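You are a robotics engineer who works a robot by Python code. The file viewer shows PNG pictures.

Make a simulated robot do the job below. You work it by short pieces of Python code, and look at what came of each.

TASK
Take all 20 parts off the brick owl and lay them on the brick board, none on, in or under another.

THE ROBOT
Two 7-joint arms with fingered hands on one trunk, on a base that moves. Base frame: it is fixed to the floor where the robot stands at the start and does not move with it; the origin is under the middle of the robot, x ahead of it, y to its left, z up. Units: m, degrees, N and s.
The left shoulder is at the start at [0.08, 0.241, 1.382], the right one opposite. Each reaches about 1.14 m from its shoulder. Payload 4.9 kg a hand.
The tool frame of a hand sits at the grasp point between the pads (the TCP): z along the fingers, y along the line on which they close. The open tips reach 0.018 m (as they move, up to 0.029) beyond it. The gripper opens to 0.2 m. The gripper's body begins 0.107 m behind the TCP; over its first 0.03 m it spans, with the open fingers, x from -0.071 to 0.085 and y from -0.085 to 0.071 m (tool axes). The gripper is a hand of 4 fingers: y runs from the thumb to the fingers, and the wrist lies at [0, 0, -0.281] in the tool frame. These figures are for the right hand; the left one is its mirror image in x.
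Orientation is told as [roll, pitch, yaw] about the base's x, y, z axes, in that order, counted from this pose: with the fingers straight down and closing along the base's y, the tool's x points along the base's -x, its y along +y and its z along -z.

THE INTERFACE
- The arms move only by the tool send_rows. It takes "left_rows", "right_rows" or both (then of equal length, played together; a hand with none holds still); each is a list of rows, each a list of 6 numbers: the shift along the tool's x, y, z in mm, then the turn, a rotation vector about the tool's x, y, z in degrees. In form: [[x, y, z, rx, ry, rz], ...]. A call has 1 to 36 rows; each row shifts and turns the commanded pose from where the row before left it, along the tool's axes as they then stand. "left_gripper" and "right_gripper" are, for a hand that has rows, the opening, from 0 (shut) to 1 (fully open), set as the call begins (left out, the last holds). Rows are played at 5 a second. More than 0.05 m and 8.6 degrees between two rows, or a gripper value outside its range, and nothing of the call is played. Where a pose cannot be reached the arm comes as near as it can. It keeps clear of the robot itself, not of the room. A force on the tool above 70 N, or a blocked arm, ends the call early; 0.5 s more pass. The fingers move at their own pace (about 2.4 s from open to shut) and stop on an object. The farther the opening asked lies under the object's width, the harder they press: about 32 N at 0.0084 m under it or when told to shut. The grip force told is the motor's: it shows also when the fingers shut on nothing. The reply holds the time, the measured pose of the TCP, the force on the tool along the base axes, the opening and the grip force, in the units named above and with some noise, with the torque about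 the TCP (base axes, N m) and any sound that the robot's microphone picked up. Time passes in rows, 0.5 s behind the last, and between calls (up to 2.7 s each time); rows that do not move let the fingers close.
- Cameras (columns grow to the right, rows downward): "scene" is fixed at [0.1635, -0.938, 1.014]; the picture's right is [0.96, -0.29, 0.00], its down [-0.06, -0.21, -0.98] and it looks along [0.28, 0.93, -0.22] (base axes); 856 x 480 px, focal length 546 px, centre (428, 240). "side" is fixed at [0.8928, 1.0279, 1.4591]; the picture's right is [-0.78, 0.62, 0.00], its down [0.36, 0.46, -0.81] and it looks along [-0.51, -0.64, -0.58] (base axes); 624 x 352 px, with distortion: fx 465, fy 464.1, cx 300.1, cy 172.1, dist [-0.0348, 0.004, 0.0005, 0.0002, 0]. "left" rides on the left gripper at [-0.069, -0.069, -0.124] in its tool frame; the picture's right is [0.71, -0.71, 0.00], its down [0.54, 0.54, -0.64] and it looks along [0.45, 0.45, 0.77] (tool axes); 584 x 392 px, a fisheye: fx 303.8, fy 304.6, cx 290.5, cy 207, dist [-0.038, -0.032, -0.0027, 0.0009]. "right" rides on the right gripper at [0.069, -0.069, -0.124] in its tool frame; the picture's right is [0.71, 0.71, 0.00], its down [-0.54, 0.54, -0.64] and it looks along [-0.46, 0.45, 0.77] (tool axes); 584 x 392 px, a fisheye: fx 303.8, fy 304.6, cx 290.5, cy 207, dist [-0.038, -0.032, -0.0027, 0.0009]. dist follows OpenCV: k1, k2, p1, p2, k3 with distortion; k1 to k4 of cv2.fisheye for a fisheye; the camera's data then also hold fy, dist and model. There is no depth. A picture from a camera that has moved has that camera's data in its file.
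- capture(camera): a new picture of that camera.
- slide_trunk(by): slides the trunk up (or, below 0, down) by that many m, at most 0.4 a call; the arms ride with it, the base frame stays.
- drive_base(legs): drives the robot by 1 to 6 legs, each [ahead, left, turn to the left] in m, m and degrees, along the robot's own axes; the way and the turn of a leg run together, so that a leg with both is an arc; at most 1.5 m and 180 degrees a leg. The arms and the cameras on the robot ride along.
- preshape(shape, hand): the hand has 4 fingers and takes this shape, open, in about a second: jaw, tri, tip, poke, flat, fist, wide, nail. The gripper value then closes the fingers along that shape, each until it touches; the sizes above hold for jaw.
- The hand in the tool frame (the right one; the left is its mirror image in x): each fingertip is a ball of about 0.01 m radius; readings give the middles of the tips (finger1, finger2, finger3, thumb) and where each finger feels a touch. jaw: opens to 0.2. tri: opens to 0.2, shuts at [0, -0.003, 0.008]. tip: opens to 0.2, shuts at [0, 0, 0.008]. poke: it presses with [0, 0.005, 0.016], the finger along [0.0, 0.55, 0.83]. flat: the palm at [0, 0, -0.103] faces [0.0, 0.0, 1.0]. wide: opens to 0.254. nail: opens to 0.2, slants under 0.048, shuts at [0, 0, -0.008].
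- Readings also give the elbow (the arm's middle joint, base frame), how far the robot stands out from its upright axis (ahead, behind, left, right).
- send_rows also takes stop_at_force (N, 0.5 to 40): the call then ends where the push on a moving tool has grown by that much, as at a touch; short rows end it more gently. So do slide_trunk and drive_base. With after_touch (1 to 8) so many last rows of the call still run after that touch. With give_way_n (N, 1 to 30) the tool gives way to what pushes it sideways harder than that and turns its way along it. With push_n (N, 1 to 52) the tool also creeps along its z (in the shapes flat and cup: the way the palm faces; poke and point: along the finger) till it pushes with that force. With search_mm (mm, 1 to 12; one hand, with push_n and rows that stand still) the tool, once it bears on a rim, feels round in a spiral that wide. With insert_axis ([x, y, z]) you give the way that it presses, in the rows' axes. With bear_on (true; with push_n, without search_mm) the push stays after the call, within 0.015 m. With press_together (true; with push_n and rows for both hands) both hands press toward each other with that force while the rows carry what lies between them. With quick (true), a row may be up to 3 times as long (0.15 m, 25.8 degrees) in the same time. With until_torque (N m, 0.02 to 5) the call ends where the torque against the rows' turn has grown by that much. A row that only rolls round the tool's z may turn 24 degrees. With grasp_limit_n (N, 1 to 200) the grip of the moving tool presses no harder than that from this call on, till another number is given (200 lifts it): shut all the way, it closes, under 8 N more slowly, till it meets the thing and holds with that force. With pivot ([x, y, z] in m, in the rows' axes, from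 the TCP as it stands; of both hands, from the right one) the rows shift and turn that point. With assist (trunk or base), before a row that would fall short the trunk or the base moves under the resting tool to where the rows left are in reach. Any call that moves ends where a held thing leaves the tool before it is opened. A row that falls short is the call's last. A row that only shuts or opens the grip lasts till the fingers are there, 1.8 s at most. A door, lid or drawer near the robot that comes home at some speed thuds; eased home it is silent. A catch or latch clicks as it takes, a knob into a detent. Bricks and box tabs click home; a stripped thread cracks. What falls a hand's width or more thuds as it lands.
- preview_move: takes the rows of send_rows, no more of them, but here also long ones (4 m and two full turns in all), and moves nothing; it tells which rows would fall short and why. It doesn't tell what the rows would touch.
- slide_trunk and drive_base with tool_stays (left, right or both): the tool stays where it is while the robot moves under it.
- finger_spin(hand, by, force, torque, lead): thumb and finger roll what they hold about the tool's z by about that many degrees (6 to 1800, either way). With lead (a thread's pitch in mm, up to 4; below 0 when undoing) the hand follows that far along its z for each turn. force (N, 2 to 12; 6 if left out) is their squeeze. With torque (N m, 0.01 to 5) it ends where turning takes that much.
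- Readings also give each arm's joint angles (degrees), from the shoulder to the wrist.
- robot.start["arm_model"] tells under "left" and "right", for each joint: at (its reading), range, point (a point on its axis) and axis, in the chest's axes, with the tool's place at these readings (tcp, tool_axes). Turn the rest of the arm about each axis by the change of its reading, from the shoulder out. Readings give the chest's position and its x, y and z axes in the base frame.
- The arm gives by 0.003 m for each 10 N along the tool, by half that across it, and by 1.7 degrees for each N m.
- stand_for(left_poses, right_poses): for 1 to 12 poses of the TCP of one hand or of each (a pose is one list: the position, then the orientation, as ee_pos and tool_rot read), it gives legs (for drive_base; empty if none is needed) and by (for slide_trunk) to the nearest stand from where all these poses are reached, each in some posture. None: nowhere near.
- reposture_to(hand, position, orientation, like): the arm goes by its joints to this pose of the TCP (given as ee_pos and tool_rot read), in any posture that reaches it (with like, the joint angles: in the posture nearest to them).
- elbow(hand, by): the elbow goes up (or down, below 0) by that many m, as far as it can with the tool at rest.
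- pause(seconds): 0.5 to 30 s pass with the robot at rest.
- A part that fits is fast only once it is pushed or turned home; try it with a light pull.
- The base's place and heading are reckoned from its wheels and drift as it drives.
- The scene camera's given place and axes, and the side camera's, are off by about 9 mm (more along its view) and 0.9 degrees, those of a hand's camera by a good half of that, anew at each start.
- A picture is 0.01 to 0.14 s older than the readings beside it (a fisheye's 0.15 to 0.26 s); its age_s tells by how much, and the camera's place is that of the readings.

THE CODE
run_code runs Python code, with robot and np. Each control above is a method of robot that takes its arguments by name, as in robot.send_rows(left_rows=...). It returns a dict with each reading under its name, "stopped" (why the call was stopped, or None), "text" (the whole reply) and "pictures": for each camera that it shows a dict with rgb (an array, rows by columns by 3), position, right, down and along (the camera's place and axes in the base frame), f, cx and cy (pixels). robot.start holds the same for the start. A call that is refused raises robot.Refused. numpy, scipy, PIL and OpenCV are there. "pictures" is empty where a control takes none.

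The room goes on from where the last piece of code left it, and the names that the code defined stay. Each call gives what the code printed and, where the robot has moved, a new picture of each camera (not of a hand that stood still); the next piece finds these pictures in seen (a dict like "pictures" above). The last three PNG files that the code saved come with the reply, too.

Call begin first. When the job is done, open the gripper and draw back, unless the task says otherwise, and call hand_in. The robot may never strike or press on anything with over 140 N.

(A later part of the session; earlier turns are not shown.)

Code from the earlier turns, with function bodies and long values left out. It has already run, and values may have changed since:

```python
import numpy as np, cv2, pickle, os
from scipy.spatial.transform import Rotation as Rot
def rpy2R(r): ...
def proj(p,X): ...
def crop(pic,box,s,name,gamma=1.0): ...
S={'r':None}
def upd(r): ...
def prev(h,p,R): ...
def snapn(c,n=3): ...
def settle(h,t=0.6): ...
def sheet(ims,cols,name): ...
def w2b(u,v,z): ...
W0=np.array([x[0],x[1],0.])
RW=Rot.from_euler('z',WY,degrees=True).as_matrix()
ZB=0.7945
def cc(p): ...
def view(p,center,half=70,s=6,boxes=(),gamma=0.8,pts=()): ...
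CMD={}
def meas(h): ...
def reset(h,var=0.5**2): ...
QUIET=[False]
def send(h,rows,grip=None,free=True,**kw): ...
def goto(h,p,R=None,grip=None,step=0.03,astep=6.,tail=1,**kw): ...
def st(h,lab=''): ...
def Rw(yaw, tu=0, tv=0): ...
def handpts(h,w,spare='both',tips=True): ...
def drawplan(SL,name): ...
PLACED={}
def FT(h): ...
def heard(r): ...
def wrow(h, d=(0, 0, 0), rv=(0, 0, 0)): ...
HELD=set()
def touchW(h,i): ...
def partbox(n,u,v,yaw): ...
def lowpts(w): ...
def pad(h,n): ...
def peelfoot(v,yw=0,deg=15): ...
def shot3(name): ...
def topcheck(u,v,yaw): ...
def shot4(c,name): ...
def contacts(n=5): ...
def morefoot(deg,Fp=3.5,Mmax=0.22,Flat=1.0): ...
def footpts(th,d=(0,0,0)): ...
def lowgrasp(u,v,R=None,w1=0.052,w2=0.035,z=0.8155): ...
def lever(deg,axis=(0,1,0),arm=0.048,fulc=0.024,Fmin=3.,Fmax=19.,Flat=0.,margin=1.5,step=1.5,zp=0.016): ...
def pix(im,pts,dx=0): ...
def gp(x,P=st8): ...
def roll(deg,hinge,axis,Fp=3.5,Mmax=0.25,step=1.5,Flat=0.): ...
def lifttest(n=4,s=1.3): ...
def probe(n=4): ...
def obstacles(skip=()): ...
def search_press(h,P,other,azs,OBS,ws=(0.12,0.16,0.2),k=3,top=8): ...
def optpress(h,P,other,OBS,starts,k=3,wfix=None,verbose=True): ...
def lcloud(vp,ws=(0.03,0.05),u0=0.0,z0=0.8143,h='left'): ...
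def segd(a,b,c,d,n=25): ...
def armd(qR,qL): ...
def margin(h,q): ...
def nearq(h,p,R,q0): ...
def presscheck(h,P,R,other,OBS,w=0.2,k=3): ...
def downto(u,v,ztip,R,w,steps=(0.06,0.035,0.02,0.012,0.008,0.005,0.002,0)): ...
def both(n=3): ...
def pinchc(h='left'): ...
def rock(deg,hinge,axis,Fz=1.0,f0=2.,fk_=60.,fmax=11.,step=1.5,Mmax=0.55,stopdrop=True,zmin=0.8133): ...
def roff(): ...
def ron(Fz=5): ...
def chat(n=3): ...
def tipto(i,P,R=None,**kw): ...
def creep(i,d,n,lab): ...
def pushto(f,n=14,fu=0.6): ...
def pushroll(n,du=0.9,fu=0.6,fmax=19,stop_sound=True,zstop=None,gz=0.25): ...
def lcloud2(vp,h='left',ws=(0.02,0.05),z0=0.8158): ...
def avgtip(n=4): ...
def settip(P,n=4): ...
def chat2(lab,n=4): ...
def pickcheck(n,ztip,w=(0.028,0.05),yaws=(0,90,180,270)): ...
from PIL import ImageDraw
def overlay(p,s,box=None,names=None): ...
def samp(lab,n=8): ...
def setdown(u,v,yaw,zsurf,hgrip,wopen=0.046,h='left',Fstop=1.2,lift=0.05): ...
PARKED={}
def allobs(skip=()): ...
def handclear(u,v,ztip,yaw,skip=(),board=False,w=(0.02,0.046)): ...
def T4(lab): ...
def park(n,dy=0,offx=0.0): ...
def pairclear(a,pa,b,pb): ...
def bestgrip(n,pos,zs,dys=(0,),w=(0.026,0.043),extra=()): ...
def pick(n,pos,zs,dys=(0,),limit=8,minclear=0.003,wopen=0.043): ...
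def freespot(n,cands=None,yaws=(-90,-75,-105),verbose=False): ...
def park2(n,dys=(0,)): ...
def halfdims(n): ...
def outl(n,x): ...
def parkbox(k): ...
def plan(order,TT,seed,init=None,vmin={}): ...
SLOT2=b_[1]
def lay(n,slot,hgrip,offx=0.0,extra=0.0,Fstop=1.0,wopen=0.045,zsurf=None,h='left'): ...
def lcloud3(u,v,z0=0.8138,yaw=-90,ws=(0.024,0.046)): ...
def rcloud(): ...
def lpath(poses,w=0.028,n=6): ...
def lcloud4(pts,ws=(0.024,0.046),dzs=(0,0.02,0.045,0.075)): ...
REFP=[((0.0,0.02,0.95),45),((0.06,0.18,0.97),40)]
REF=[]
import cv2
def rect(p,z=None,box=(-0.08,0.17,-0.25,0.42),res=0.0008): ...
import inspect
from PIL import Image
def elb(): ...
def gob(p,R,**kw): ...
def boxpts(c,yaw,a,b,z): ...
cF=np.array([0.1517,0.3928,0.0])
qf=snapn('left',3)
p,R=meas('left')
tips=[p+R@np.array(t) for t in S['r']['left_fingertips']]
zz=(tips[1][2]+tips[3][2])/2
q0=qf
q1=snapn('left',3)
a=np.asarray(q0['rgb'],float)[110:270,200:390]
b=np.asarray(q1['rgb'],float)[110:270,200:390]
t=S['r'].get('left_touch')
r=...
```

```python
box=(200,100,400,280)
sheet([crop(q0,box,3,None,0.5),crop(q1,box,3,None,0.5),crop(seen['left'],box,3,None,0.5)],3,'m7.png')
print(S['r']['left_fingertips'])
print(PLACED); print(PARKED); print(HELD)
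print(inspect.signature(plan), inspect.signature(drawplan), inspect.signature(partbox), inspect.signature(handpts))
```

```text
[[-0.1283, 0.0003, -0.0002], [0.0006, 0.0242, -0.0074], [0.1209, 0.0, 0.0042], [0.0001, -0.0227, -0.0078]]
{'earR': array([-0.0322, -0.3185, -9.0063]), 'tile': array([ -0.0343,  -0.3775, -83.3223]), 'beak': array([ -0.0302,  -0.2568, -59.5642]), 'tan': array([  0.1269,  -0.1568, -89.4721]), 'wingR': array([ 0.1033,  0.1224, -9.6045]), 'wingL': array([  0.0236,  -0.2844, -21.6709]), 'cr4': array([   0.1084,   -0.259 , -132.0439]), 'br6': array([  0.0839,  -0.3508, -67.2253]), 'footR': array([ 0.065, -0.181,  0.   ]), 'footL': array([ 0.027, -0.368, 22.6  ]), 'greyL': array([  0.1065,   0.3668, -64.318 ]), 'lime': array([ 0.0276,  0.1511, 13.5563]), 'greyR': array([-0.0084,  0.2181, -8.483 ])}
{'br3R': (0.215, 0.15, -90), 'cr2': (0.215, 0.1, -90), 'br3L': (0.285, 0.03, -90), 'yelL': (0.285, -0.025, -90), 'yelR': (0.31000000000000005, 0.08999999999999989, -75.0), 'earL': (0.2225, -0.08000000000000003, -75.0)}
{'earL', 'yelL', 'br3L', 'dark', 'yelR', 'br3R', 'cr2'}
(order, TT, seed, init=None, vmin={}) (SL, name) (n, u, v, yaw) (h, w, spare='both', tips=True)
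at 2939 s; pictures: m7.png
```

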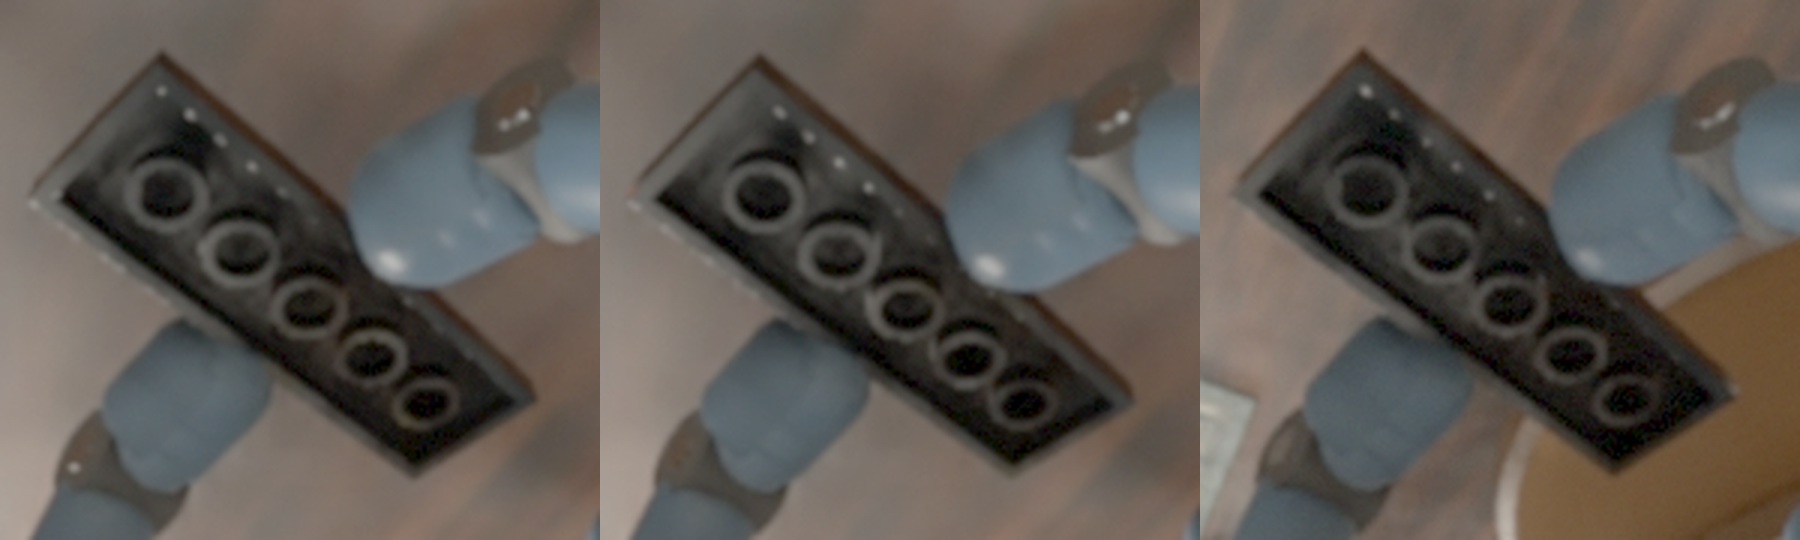

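```python
def hold_ok():
    t=S['r'].get('left_touch'); print('   w %.1f'%(S['r']['left_grip_width']*1000),t,heard(S['r'])); return S['r']['left_grip_width']>0.02
for p_,y_ in (([0.152,0.393,0.60],91),([0.155,0.41,0.75],91),([0.19,0.44,0.90],92)):
    r=gob(p_,rpy2R([0,0,y_]),step=0.02)
    if not hold_ok(): break
print(prev('left',w2b(0.114,-0.005,0.90),Rw(75)))
```

```text
[0.1509 0.395  0.5985] [0.2, -0.1, 91.0] [0.1, -0.2, -0.1] None
  elbow [0.454 0.203 1.087] W [-0.128 -0.235  1.087] J [16.8, 52.9, 138.2, 104.5, -35.8, -65.0, 29.3] trunk [-0.397, 0.443]
   w 27.1 [None, [-0.0003, 0.0161, -0.0088], None, [0.0002, -0.0142, -0.0085]] []
[0.1574 0.4089 0.7524] [0.2, -0.1, 91.0] [-0.3, -0.4, 0.6] None
  elbow [0.5   0.212 1.148] W [-0.082 -0.243  1.148] J [15.9, 62.4, 129.3, 123.4, -44.4, -77.8, 26.3] trunk [-0.397, 0.443]
   w 27.1 [None, [-0.0002, 0.0158, -0.0074], None, [0.0003, -0.014, -0.0078]] []
[0.1877 0.442  0.8988] [-0.1, 0.3, 91.6] [0.8, -1.2, -0.3] None
  elbow [0.536 0.225 1.226] W [-0.043 -0.243  1.226] J [15.6, 72.7, 113.3, 133.3, -61.6, -86.3, 27.9] trunk [-0.397, 0.443]
   w 27.1 [None, [-0.0001, 0.0161, -0.0077], None, [0.0001, -0.0153, -0.0082]] []
every row is in reach
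left fingertips at the last pose, as now bent (base frame): [[0.59, 0.631, 0.901], [0.578, 0.5, 0.909], [0.614, 0.382, 0.896], [0.625, 0.504, 0.909]]
at 2947 s; pictures: scene, left, side
```

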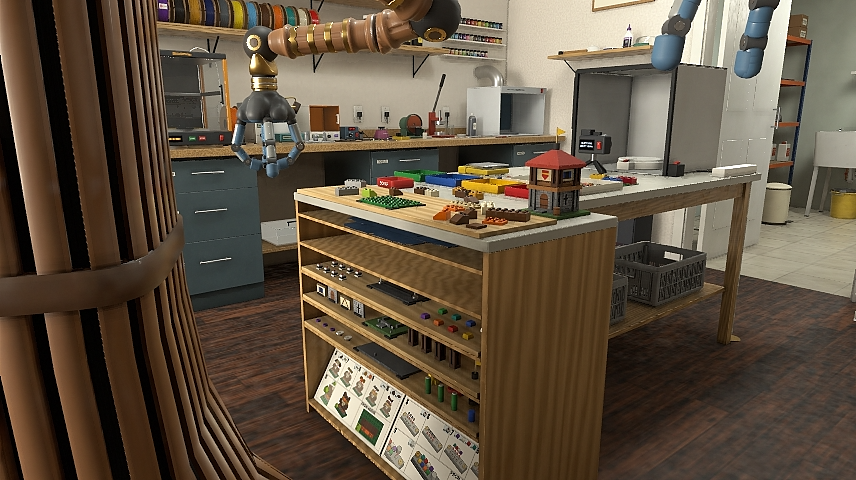

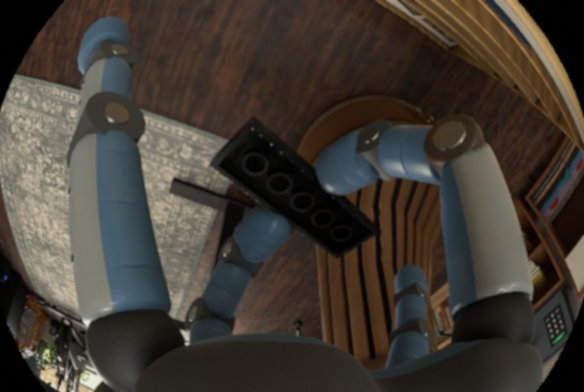

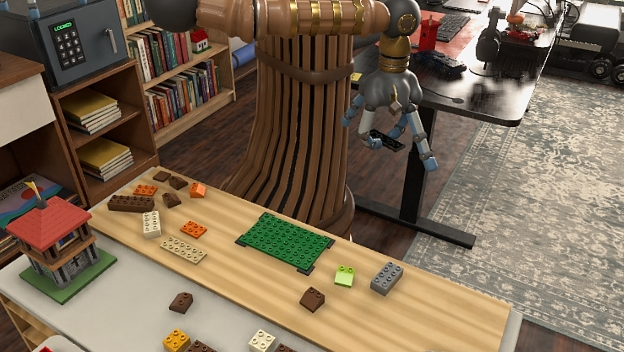

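```python
r=gob(w2b(0.114,-0.005,0.895),Rw(75),step=0.02); hold_ok()
settle('left',0.5); qa=snapn('left',3)
im=overlay(qa,2.5); d=ImageDraw.Draw(im); q=cc(qa)
pts=[w2b(a,b,0.8035-0.002) for a,b in ((.048,.08),(.048,-.08),(-.048,-.08),(-.048,.08),(.048,.08))]
d.line([((x+.5)*2.5,(y+.5)*2.5) for x,y in proj(q,pts)],fill=(255,0,255)); im.save('m8.png')
```

```text
[0.601  0.5027 0.8961] [0.0, -0.1, 94.9] [0.4, 0.6, -0.7] None
  elbow [0.581 0.11  1.31 ] W [-0.041 -0.367  1.31 ] J [-0.9, 82.3, 108.0, 91.9, -81.1, -72.4, 91.2] trunk [-0.397, 0.443]
   w 26.8 [None, [0.0005, 0.016, -0.0081], None, [0.0, -0.0149, -0.008]] []
at 2952 s; pictures: scene, left, side, m8.png
```

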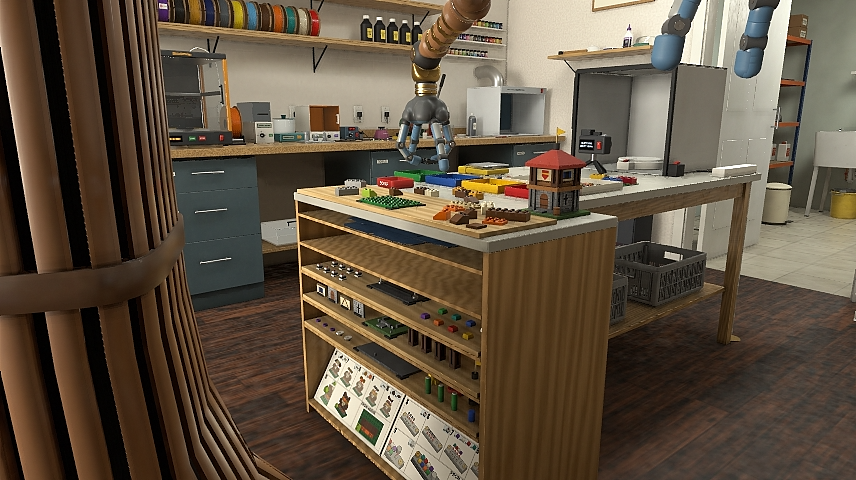

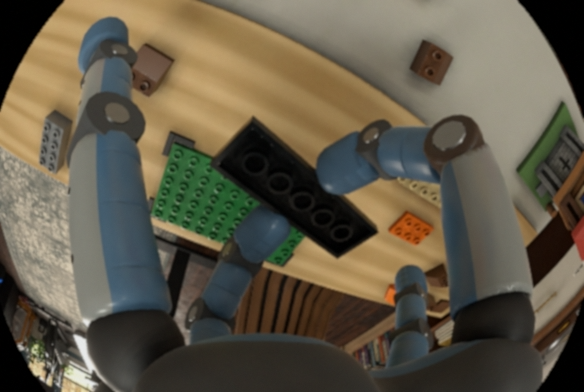

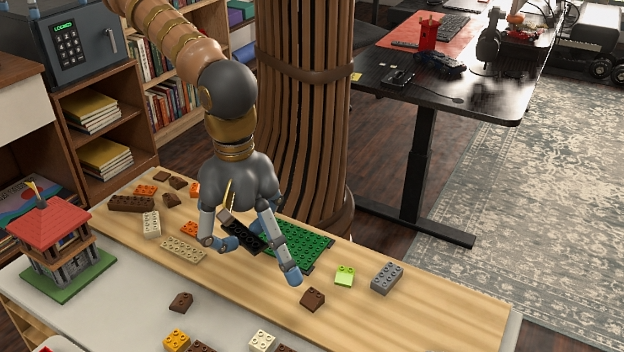

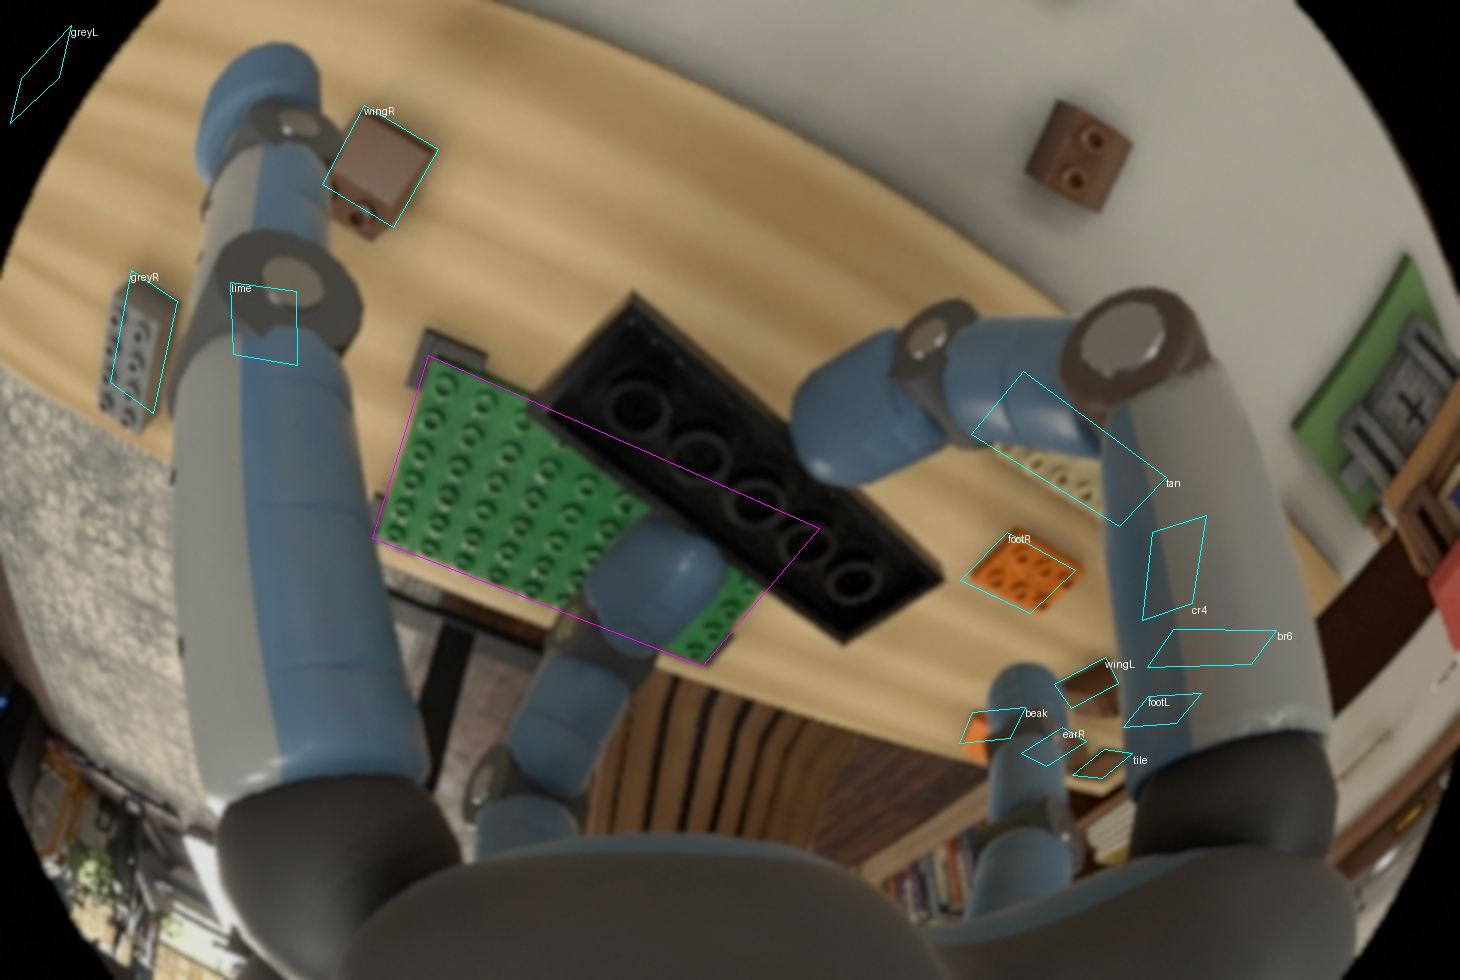

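```python
slotD=np.array([0.114,-0.002,76.0]); RD=Rw(slotD[2])
r=gob(w2b(slotD[0],slotD[1],ZB+0.04),RD,step=0.012,stop_at_force=3)
r=gob(w2b(slotD[0],slotD[1],ZB+0.021),RD,step=0.005,stop_at_force=3); hold_ok()
r=send('left',[[0]*6]*6,grip=0.020/0.2,free=False); st('left'); print(r['left_fingertips']); hold_ok()
q,s1=shot4((slotD[0],slotD[1],ZB+0.02),'m9.png')
```

```text
[0.6004 0.5057 0.8348] [-0.3, 0.0, 96.6] [-0.2, 1.0, -0.3] None
  elbow [0.572 0.124 1.278] W [-0.045 -0.35   1.278] J [0.7, 78.6, 111.1, 87.9, -78.0, -68.9, 93.2] trunk [-0.397, 0.443]
[0.5997 0.5064 0.8175] [-0.2, 0.0, 96.6] [-0.4, -0.2, 0.2] None
  elbow [0.568 0.123 1.263] W [-0.049 -0.35   1.263] J [1.1, 77.0, 111.7, 86.4, -77.0, -68.1, 93.7] trunk [-0.397, 0.443]
   w 26.8 [None, [0.0008, 0.0157, -0.0078], None, [-0.0002, -0.0147, -0.008]] []
 t=2958.2 cmd=[114.1  -2.1 816.1] W=[114.3  -2.4 817.5] rpy=[-0.3 -0.  76.2] F=[ 0.1 -0.2  0. ] T=[-0.02 -0.    0.01] w=26.8 g=5.4 touch=[None, [0.0, 16.0, -8.5], None, [-0.3, -14.5, -7.8]]
[[-0.1283, 0.0003, -0.0002], [0.0006, 0.0242, -0.0074], [0.1209, 0.0, 0.0042], [0.0001, -0.0227, -0.0078]]
   w 26.8 [None, [0.0, 0.016, -0.0085], None, [-0.0003, -0.0145, -0.0078]] []
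at 2959 s; pictures: scene, left, side, m9.png
```

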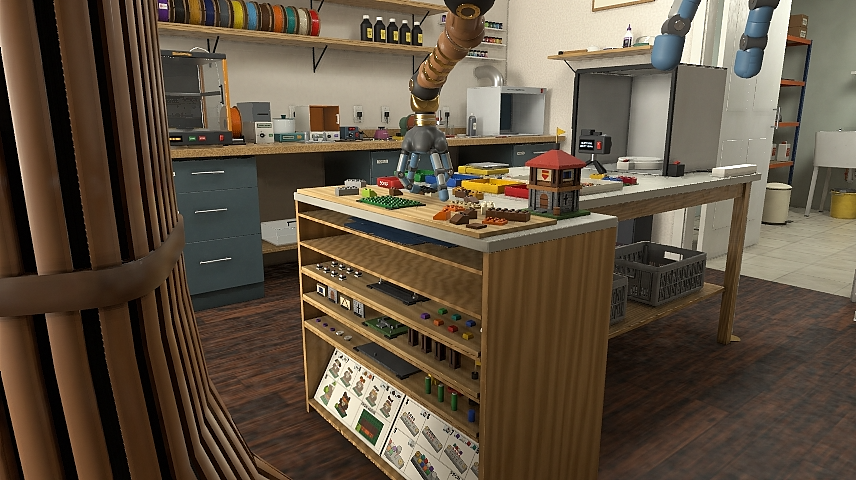

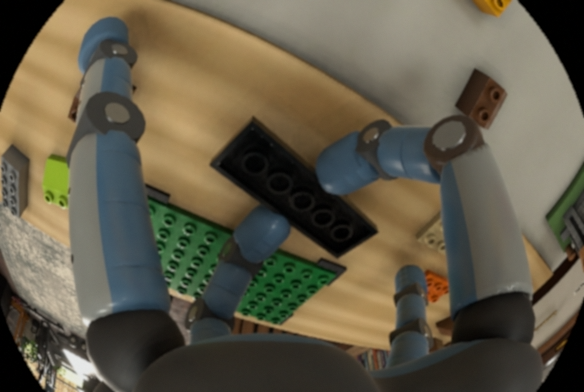

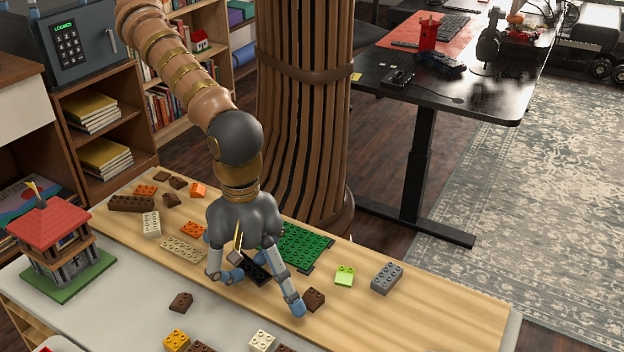

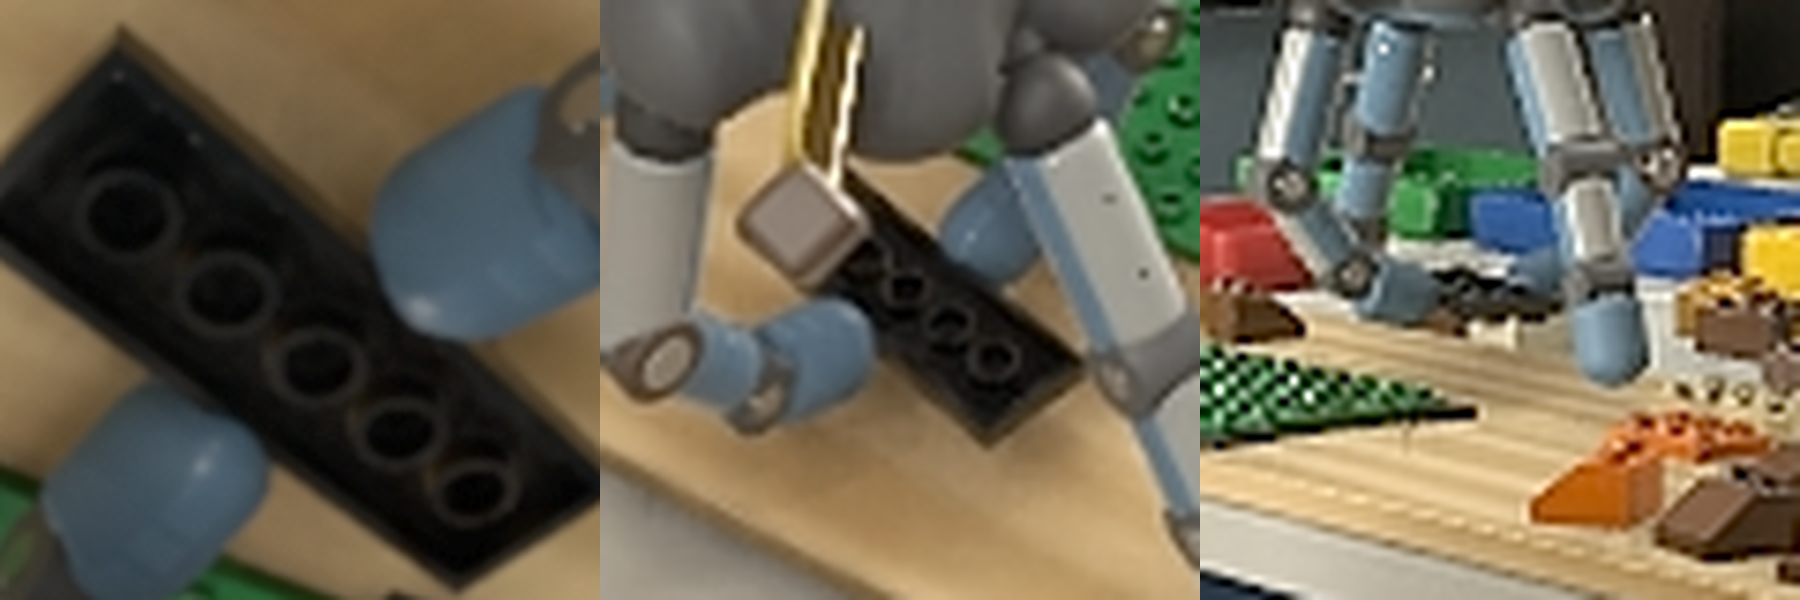

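```python
RD2=RD@Rot.from_rotvec([0,0.9,0],degrees=True).as_matrix()
print((RW.T@RD2)@np.array([0.1209,0,0.0042]),(RW.T@RD2)@np.array([-0.1283,0,-0.0002]))
r=gob(w2b(slotD[0],slotD[1],ZB+0.015),RD2,step=0.003,stop_at_force=3)
QUIET[0]=True
for i in range(14):
    r=send('left',[wrow('left',(0,0,-1.0))]+[[0]*6]*3,free=False); f=FT('left')[0]
    ft=np.array(r['left_fingertips'])*1000
    print('%.1f meas %.1f'%((CMD['left']['p'][2]-ZB)*1000,(meas('left')[0][2]-ZB)*1000),np.round(f,1),'spare',ft[[0,2]][:,[0,2]].ravel(),'w %.1f'%(r['left_grip_width']*1000),[t is not None for t in (r.get('left_touch') or [])],heard(r))
    if f[2]>6 or CMD['left']['p'][2]-ZB<0.002 or r['stopped']: break
QUIET[0]=False
q,s1=shot4((slotD[0],slotD[1],ZB+0.01),'n1.png')
```

```text
[-0.0293 -0.1174 -0.0023] [ 0.031   0.1245 -0.0018]
[0.5999 0.5059 0.8086] [0.3, 1.0, 96.5] [0.0, -0.2, -0.3] None
  elbow [0.57  0.132 1.258] W [-0.044 -0.342  1.258] J [2.0, 76.4, 111.7, 84.6, -77.5, -68.6, 94.6] trunk [-0.397, 0.443]
13.9 meas 14.5 [-0.1  0.2 -0.3] spare [-128.3   -0.2  120.9    4.2] w 26.8 [False, True, False, True] []
12.9 meas 13.3 [ 0.1 -0.1 -0.2] spare [-128.3   -0.2  120.9    4.2] w 26.8 [False, True, False, True] []
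11.9 meas 11.8 [ 0.3  0.2 -0.3] spare [-128.3   -0.2  120.9    4.2] w 26.8 [False, True, False, True] []
10.9 meas 11.1 [-0.1 -0.1  0.2] spare [-128.3   -0.2  120.9    4.2] w 27.5 [False, True, False, True] []
9.9 meas 9.4 [-0.2 -0.2  0.2] spare [-128.3   -0.2  120.9    4.2] w 27.7 [False, True, False, True] []
8.9 meas 9.2 [-0.4 -0.3  0.2] spare [-128.3   -0.2  120.9    4.2] w 27.7 [True, True, False, True] []
7.9 meas 8.6 [ 0.  -0.1  1.6] spare [-128.3   -0.2  121.4    4.5] w 27.6 [True, True, True, True] []
6.9 meas 8.2 [ 0.2 -0.1  1.9] spare [-128.3   -0.2  121.4    4.5] w 27.0 [True, True, True, True] []
5.9 meas 7.5 [-0.4  0.1  4.4] spare [-128.3   -0.2  121.4    4.5] w 27.0 [True, True, True, True] []
4.9 meas 7.3 [-0.3 -0.   5.4] spare [-128.3   -0.2  121.4    4.5] w 27.0 [True, True, True, True] []
3.9 meas 7.0 [-0.1  0.4  7.1] spare [-130.1   -0.2  121.4    4.5] w 27.7 [True, True, True, True] []
at 2970 s; pictures: scene, left, side, n1.png
```

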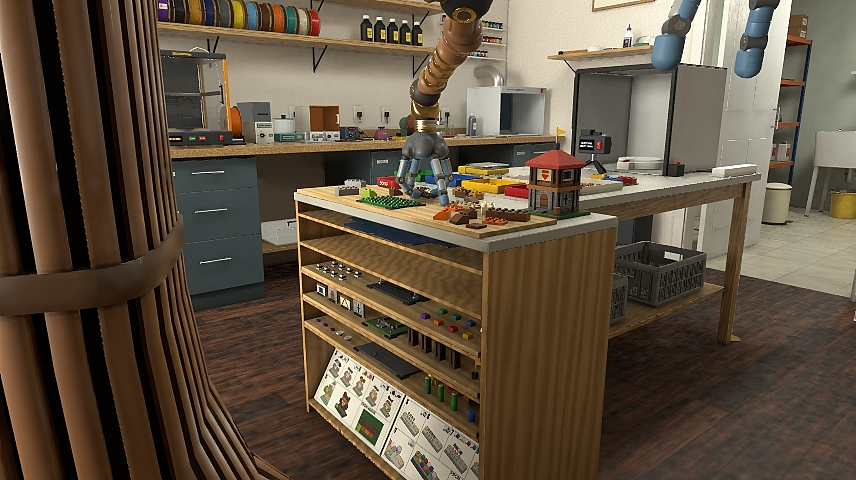

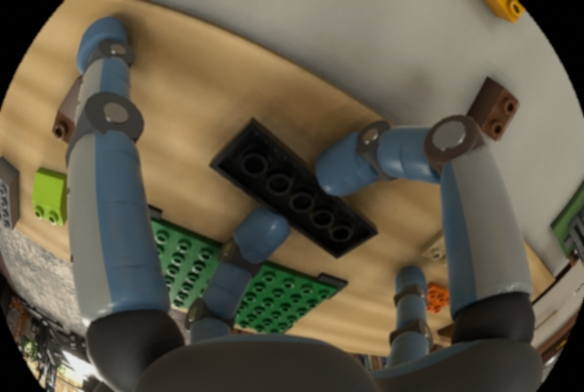

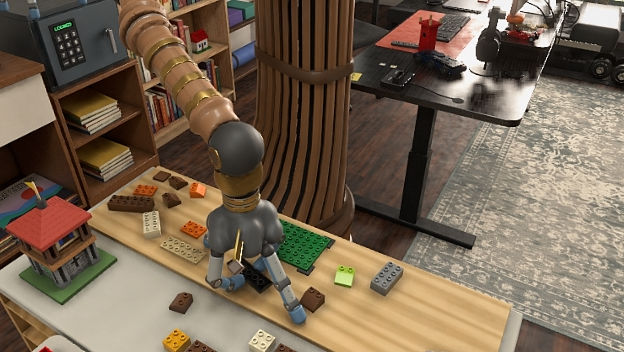

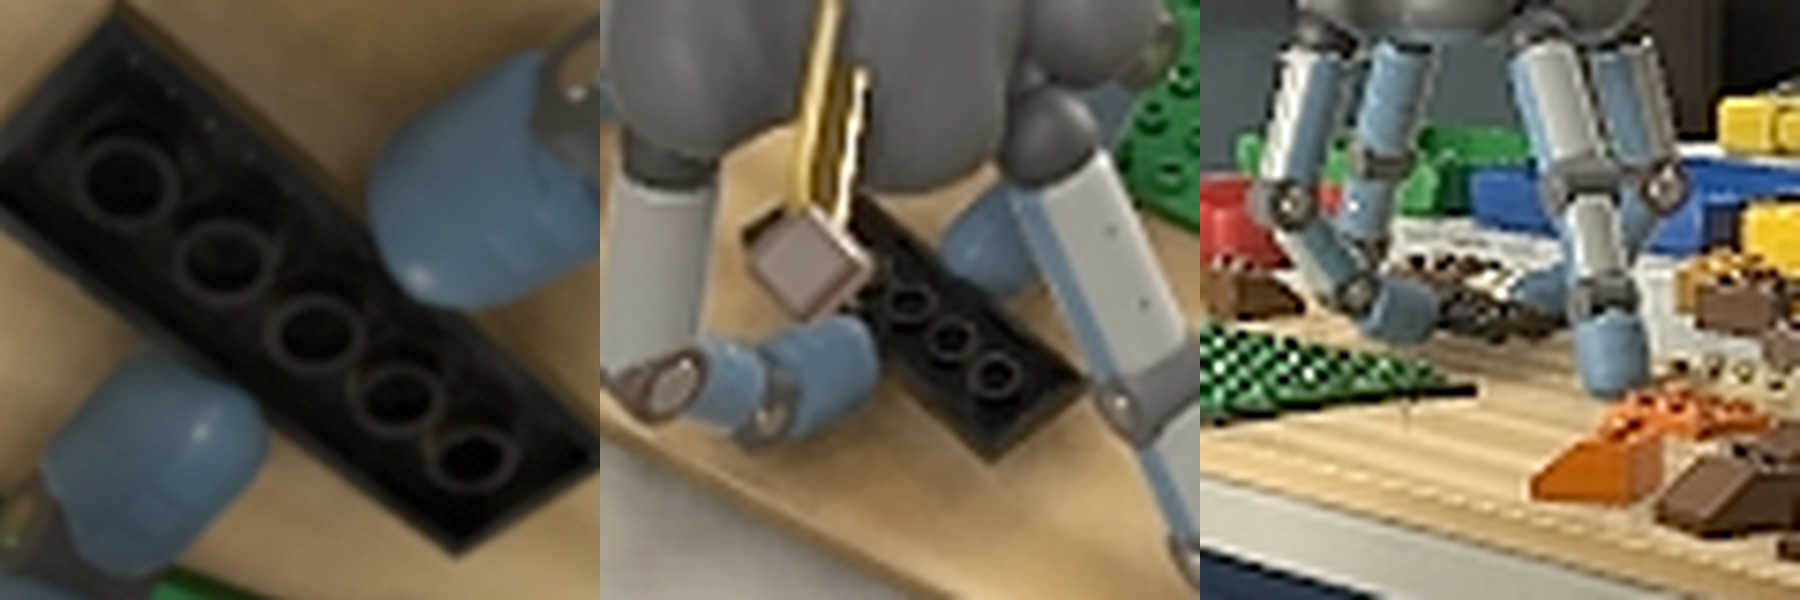

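```python
r=send('left',[[0]*6]*5,grip=0.042/0.2,free=False); st('left'); print(r['left_fingertips'],heard(r))
r=send('left',[wrow('left',(0,0,4))]*3+[wrow('left',(0,0,12))]*7+[[0]*6],free=False); st('left'); print(heard(r))
settle('left',0.6); reset('left')
PLACED['dark']=slotD.copy(); HELD.discard('dark')
qa=snapn('left',3); overlay(qa,2.5).save('n2.png')
```

```text
t=2973.7 cmd=[113.9  -2.1 798.4] W=[114.9  -3.  802.1] rpy=[ 0.3  0.9 76.1] F=[ 0.  -0.1  0.5] T=[ 0.01  0.02 -0.02] w=40.9 g=0.0 touch=None
[[-0.1418, 0.0005, -0.0098], [0.0, 0.0313, -0.0067], [0.1461, -0.0011, -0.0126], [-0.0001, -0.0295, -0.0077]] []
 t=2976.3 cmd=[113.9  -2.1 894.4] W=[113.3  -2.6 894.2] rpy=[ 0.3  0.9 76.1] F=[ 0.4 -0.8  0. ] T=[ 0.01  0.02 -0.03] w=40.8 g=0.0 touch=None
[]
at 2977 s; pictures: scene, left, side, n2.png
```

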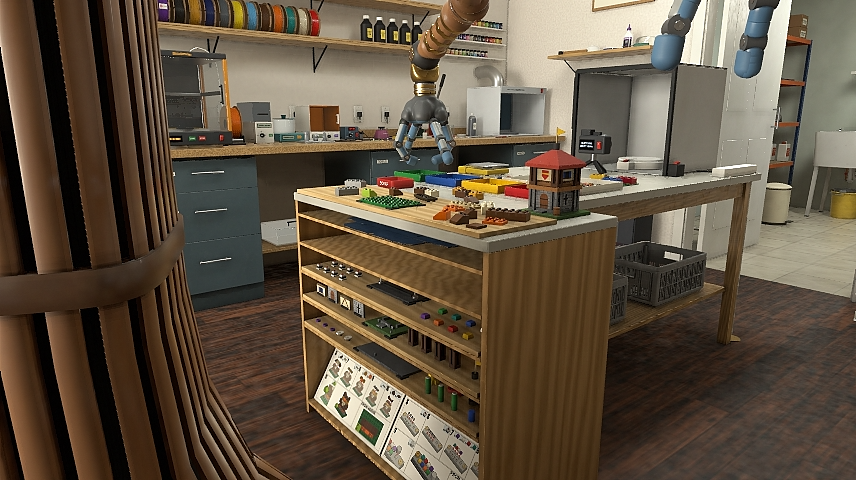

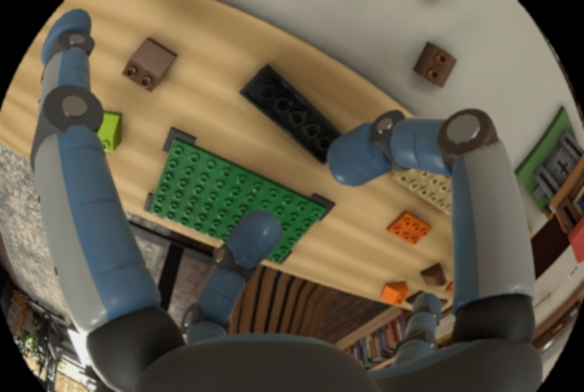

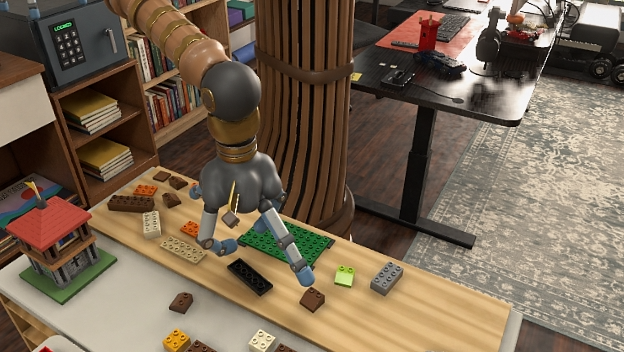

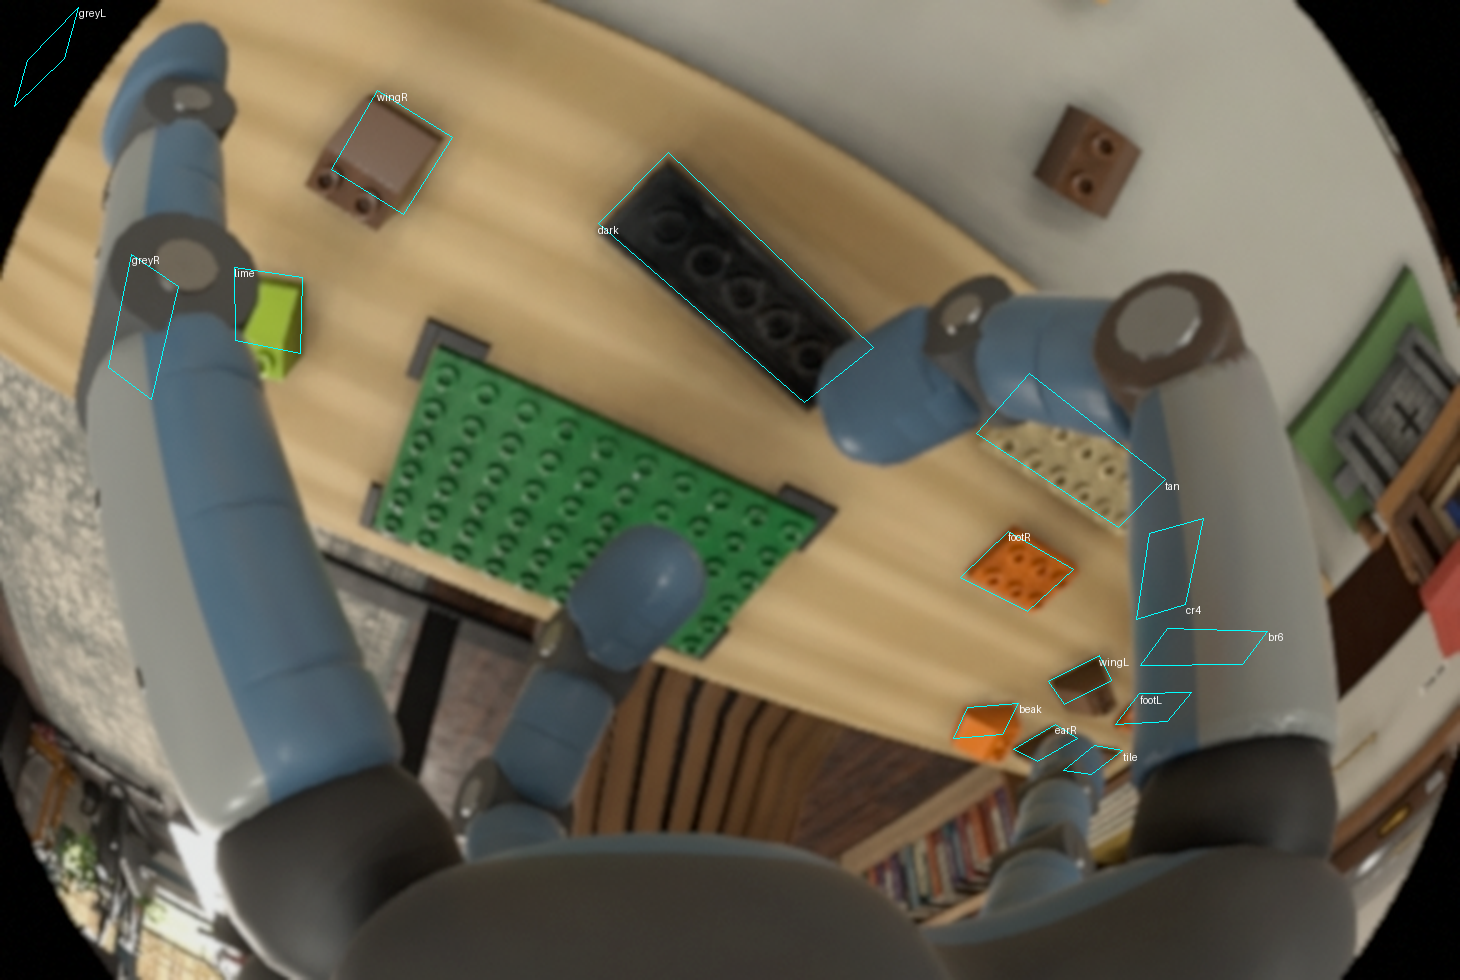

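```python
r=gob(w2b(0.03,-0.1,0.97),Rw(50),step=0.025)
r=robot.preshape(shape='tip',hand='left'); upd(r)
r=send('left',[[0]*6]*10,grip=0.044/0.2); print(r['left_fingertips'],r['robot x, y, heading'])
x,y,hd=r['robot x, y, heading']
r=robot.drive_base(legs=[[0.0017-x,0.0004-y,0]],stop_at_force=10); upd(r); print(r['stopped'],r['robot x, y, heading'])
settle('left',0.8); reset('left'); reset('right'); st('left'); elb()
NEW=[]
for (c,yaw) in REFP:
    goto('left',w2b(*c),Rw(yaw),step=0.025); settle('left',0.6); NEW.append(snapn('left',4)); elb()
ims=[]
for a,b in zip(REF,NEW):
    ims+= [Image.fromarray(rect(a)),Image.fromarray(rect(b))]
sheet(ims,2,'n3.png')
```

```text
[0.5559 0.3839 0.968 ] [-0.4, -0.1, 69.9] [0.1, 1.0, 0.3] None
  elbow [ 0.58  -0.015  1.351] W [-0.085 -0.484  1.351] J [-17.1, 88.9, 105.7, 116.0, -81.4, -76.7, 59.6] trunk [-0.398, 0.442]
[[-0.1464, -0.0006, -0.0144], [0.0006, 0.0323, 0.0078], [0.1459, -0.0006, -0.0118], [-0.0006, -0.0317, 0.0081]] [0.0604, -0.163, 0.1]
None [-0.0028, -0.0064, 0.1]
 t=2989.6 cmd=[ 29.   67.3 970.4] W=[ 29.   67.3 970.4] rpy=[-0.4  0.1 49.6] F=[-0.2 -0.1 -0.1] T=[ 0.01  0.03 -0.03] w=44.2 g=0.0 touch=None
  elbow [0.515 0.145 1.354] W [-0.09  -0.311  1.354] J [-17.0, 88.9, 105.7, 116.0, -81.4, -76.8, 59.6] trunk [-0.392, 0.448]
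  elbow [0.504 0.091 1.345] W [-0.119 -0.358  1.345] J [-24.1, 89.0, 108.4, 121.7, -79.2, -74.9, 56.2] trunk [-0.385, 0.455]
  elbow [0.525 0.257 1.339] W [-0.042 -0.209  1.339] J [-2.3, 86.5, 103.0, 103.6, -82.9, -78.7, 48.0] trunk [-0.393, 0.447]
at 2994 s; pictures: scene, right, left, side, n3.png
```

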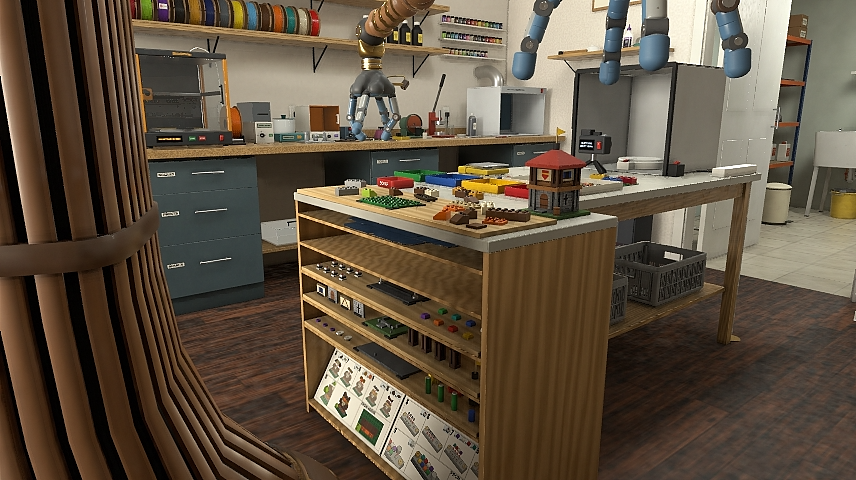

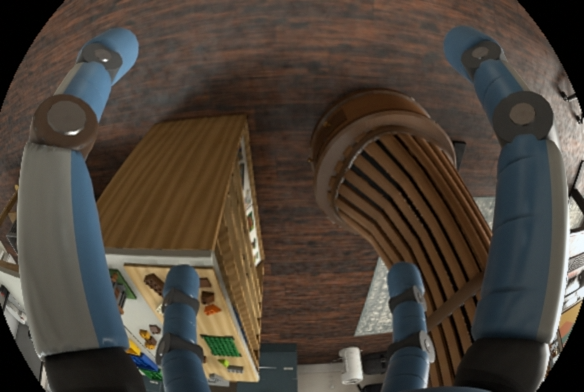

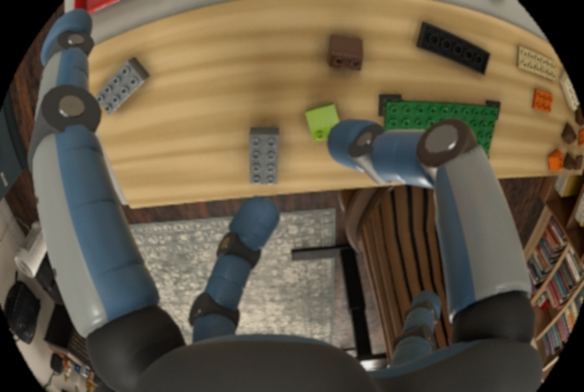

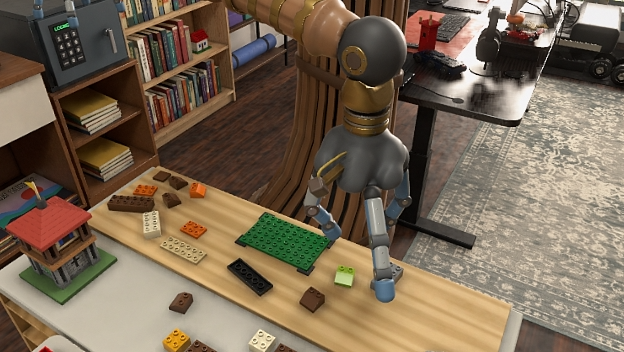

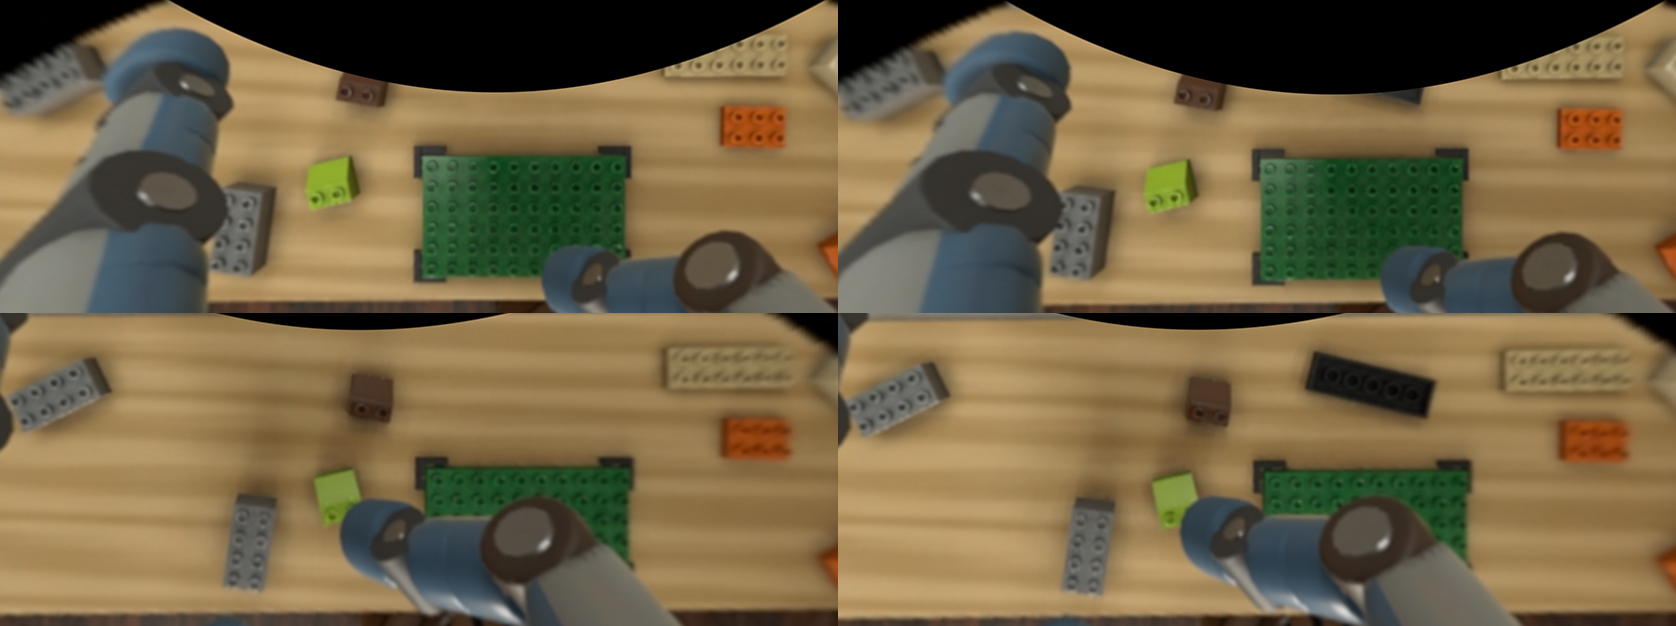

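```python
def shift(a,b,box,m=10):
    x0,y0,x1,y1=box; A=a[y0:y1,x0:x1].astype(np.float32); B=b[y0-m:y1+m,max(x0-m,0):x1+m].astype(np.float32)
    r=cv2.matchTemplate(B,A,cv2.TM_CCOEFF_NORMED); _,mx,_,(i,j)=cv2.minMaxLoc(r)
    dx=0.5*(r[j,i-1]-r[j,i+1])/(r[j,i-1]-2*r[j,i]+r[j,i+1]); dy=0.5*(r[j-1,i]-r[j+1,i])/(r[j-1,i]-2*r[j,i]+r[j+1,i])
    return i+dx-m,j+dy-m,mx
obs=[]
for k,boxes in ((0,[(296,146,368,220),(408,138,540,240),(712,98,796,158),(560,138,640,230)]),(1,[(12,38,118,124),(216,172,286,286),(340,54,402,116),(712,98,798,156),(410,138,480,180),(656,28,790,84)])):
    a,b=rect(REF[k]),rect(NEW[k])
    for bx in boxes:
        dx,dy,mx=shift(a,b,bx); u=0.17-(bx[1]+bx[3])/2*0.0008; v=0.42-(bx[0]+bx[2])/2*0.0008
        obs.append((u,v,-dy*0.0008,-dx*0.0008)); print(k,np.round(np.array(obs[-1])*1000,1),round(mx,3))
obs=np.array(obs); A=np.zeros((2*len(obs),3)); A[0::2,0]=1; A[0::2,2]=-obs[:,1]; A[1::2,1]=1; A[1::2,2]=obs[:,0]
x=np.linalg.lstsq(A,obs[:,2:].ravel(),rcond=None)[0]; print(x[:2]*1000,np.degrees(x[2]))
W0_old,RW_old=W0.copy(),RW.copy()
W0=W0+RW@np.array([x[0],x[1],0]); RW=RW@Rot.from_rotvec([0,0,x[2]]).as_matrix()
print(W0,np.degrees(np.arctan2(RW[1,0],RW[0,0])))
drawplan({k:SLOT2[k] for k in SLOT2 if k!='dark'},'n4.png')
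print(SLOT2, globals().get('OX'))
```

```text
0 [ 23.6 154.4  -2.7  -0.1] 0.993
0 [18.8 40.8 -2.3  0. ] 0.993
0 [  67.6 -183.2   -1.7    0.9] 0.994
0 [ 22.8 -60.   -1.9   0.5] 0.992
1 [105.2 368.   -3.9  -0.4] 0.982
1 [-13.2 219.2  -3.3  -0.3] 0.987
1 [102.  123.2  -2.8   0.2] 0.99
1 [  68.4 -184.    -2.     0.1] 0.986
1 [42.8 64.  -2.6  0. ] 0.989
1 [ 125.2 -158.4   -2.     0.3] 0.94
[-2.3905 -0.0488] 0.19507521028550132
[0.4897 0.4671 0.    ] 20.526450379212825
{'greyL': array([  0.1065,   0.3668, -64.318 ]), 'lime': array([ 0.0276,  0.1511, 13.5563]), 'greyR': array([-0.0084,  0.2181, -8.483 ]), 'dark': array([   0.114 ,   -0.0093, -105.2002]), 'earL': array([  0.0852,   0.2689, -41.8924]), 'yelR': array([ -0.0262,   0.3751, -27.7697]), 'yelL': array([   0.1123,    0.1812, -104.6208]), 'br3L': array([ 0.0401,  0.3537, 27.1082]), 'cr2': array([  -0.0036,   -0.201 , -129.4486]), 'br3R': array([  -0.0098,    0.2888, -104.771 ])} {'yelL': 0, 'yelR': -0.004, 'earL': 0}
at 2994 s; pictures: n4.png
```

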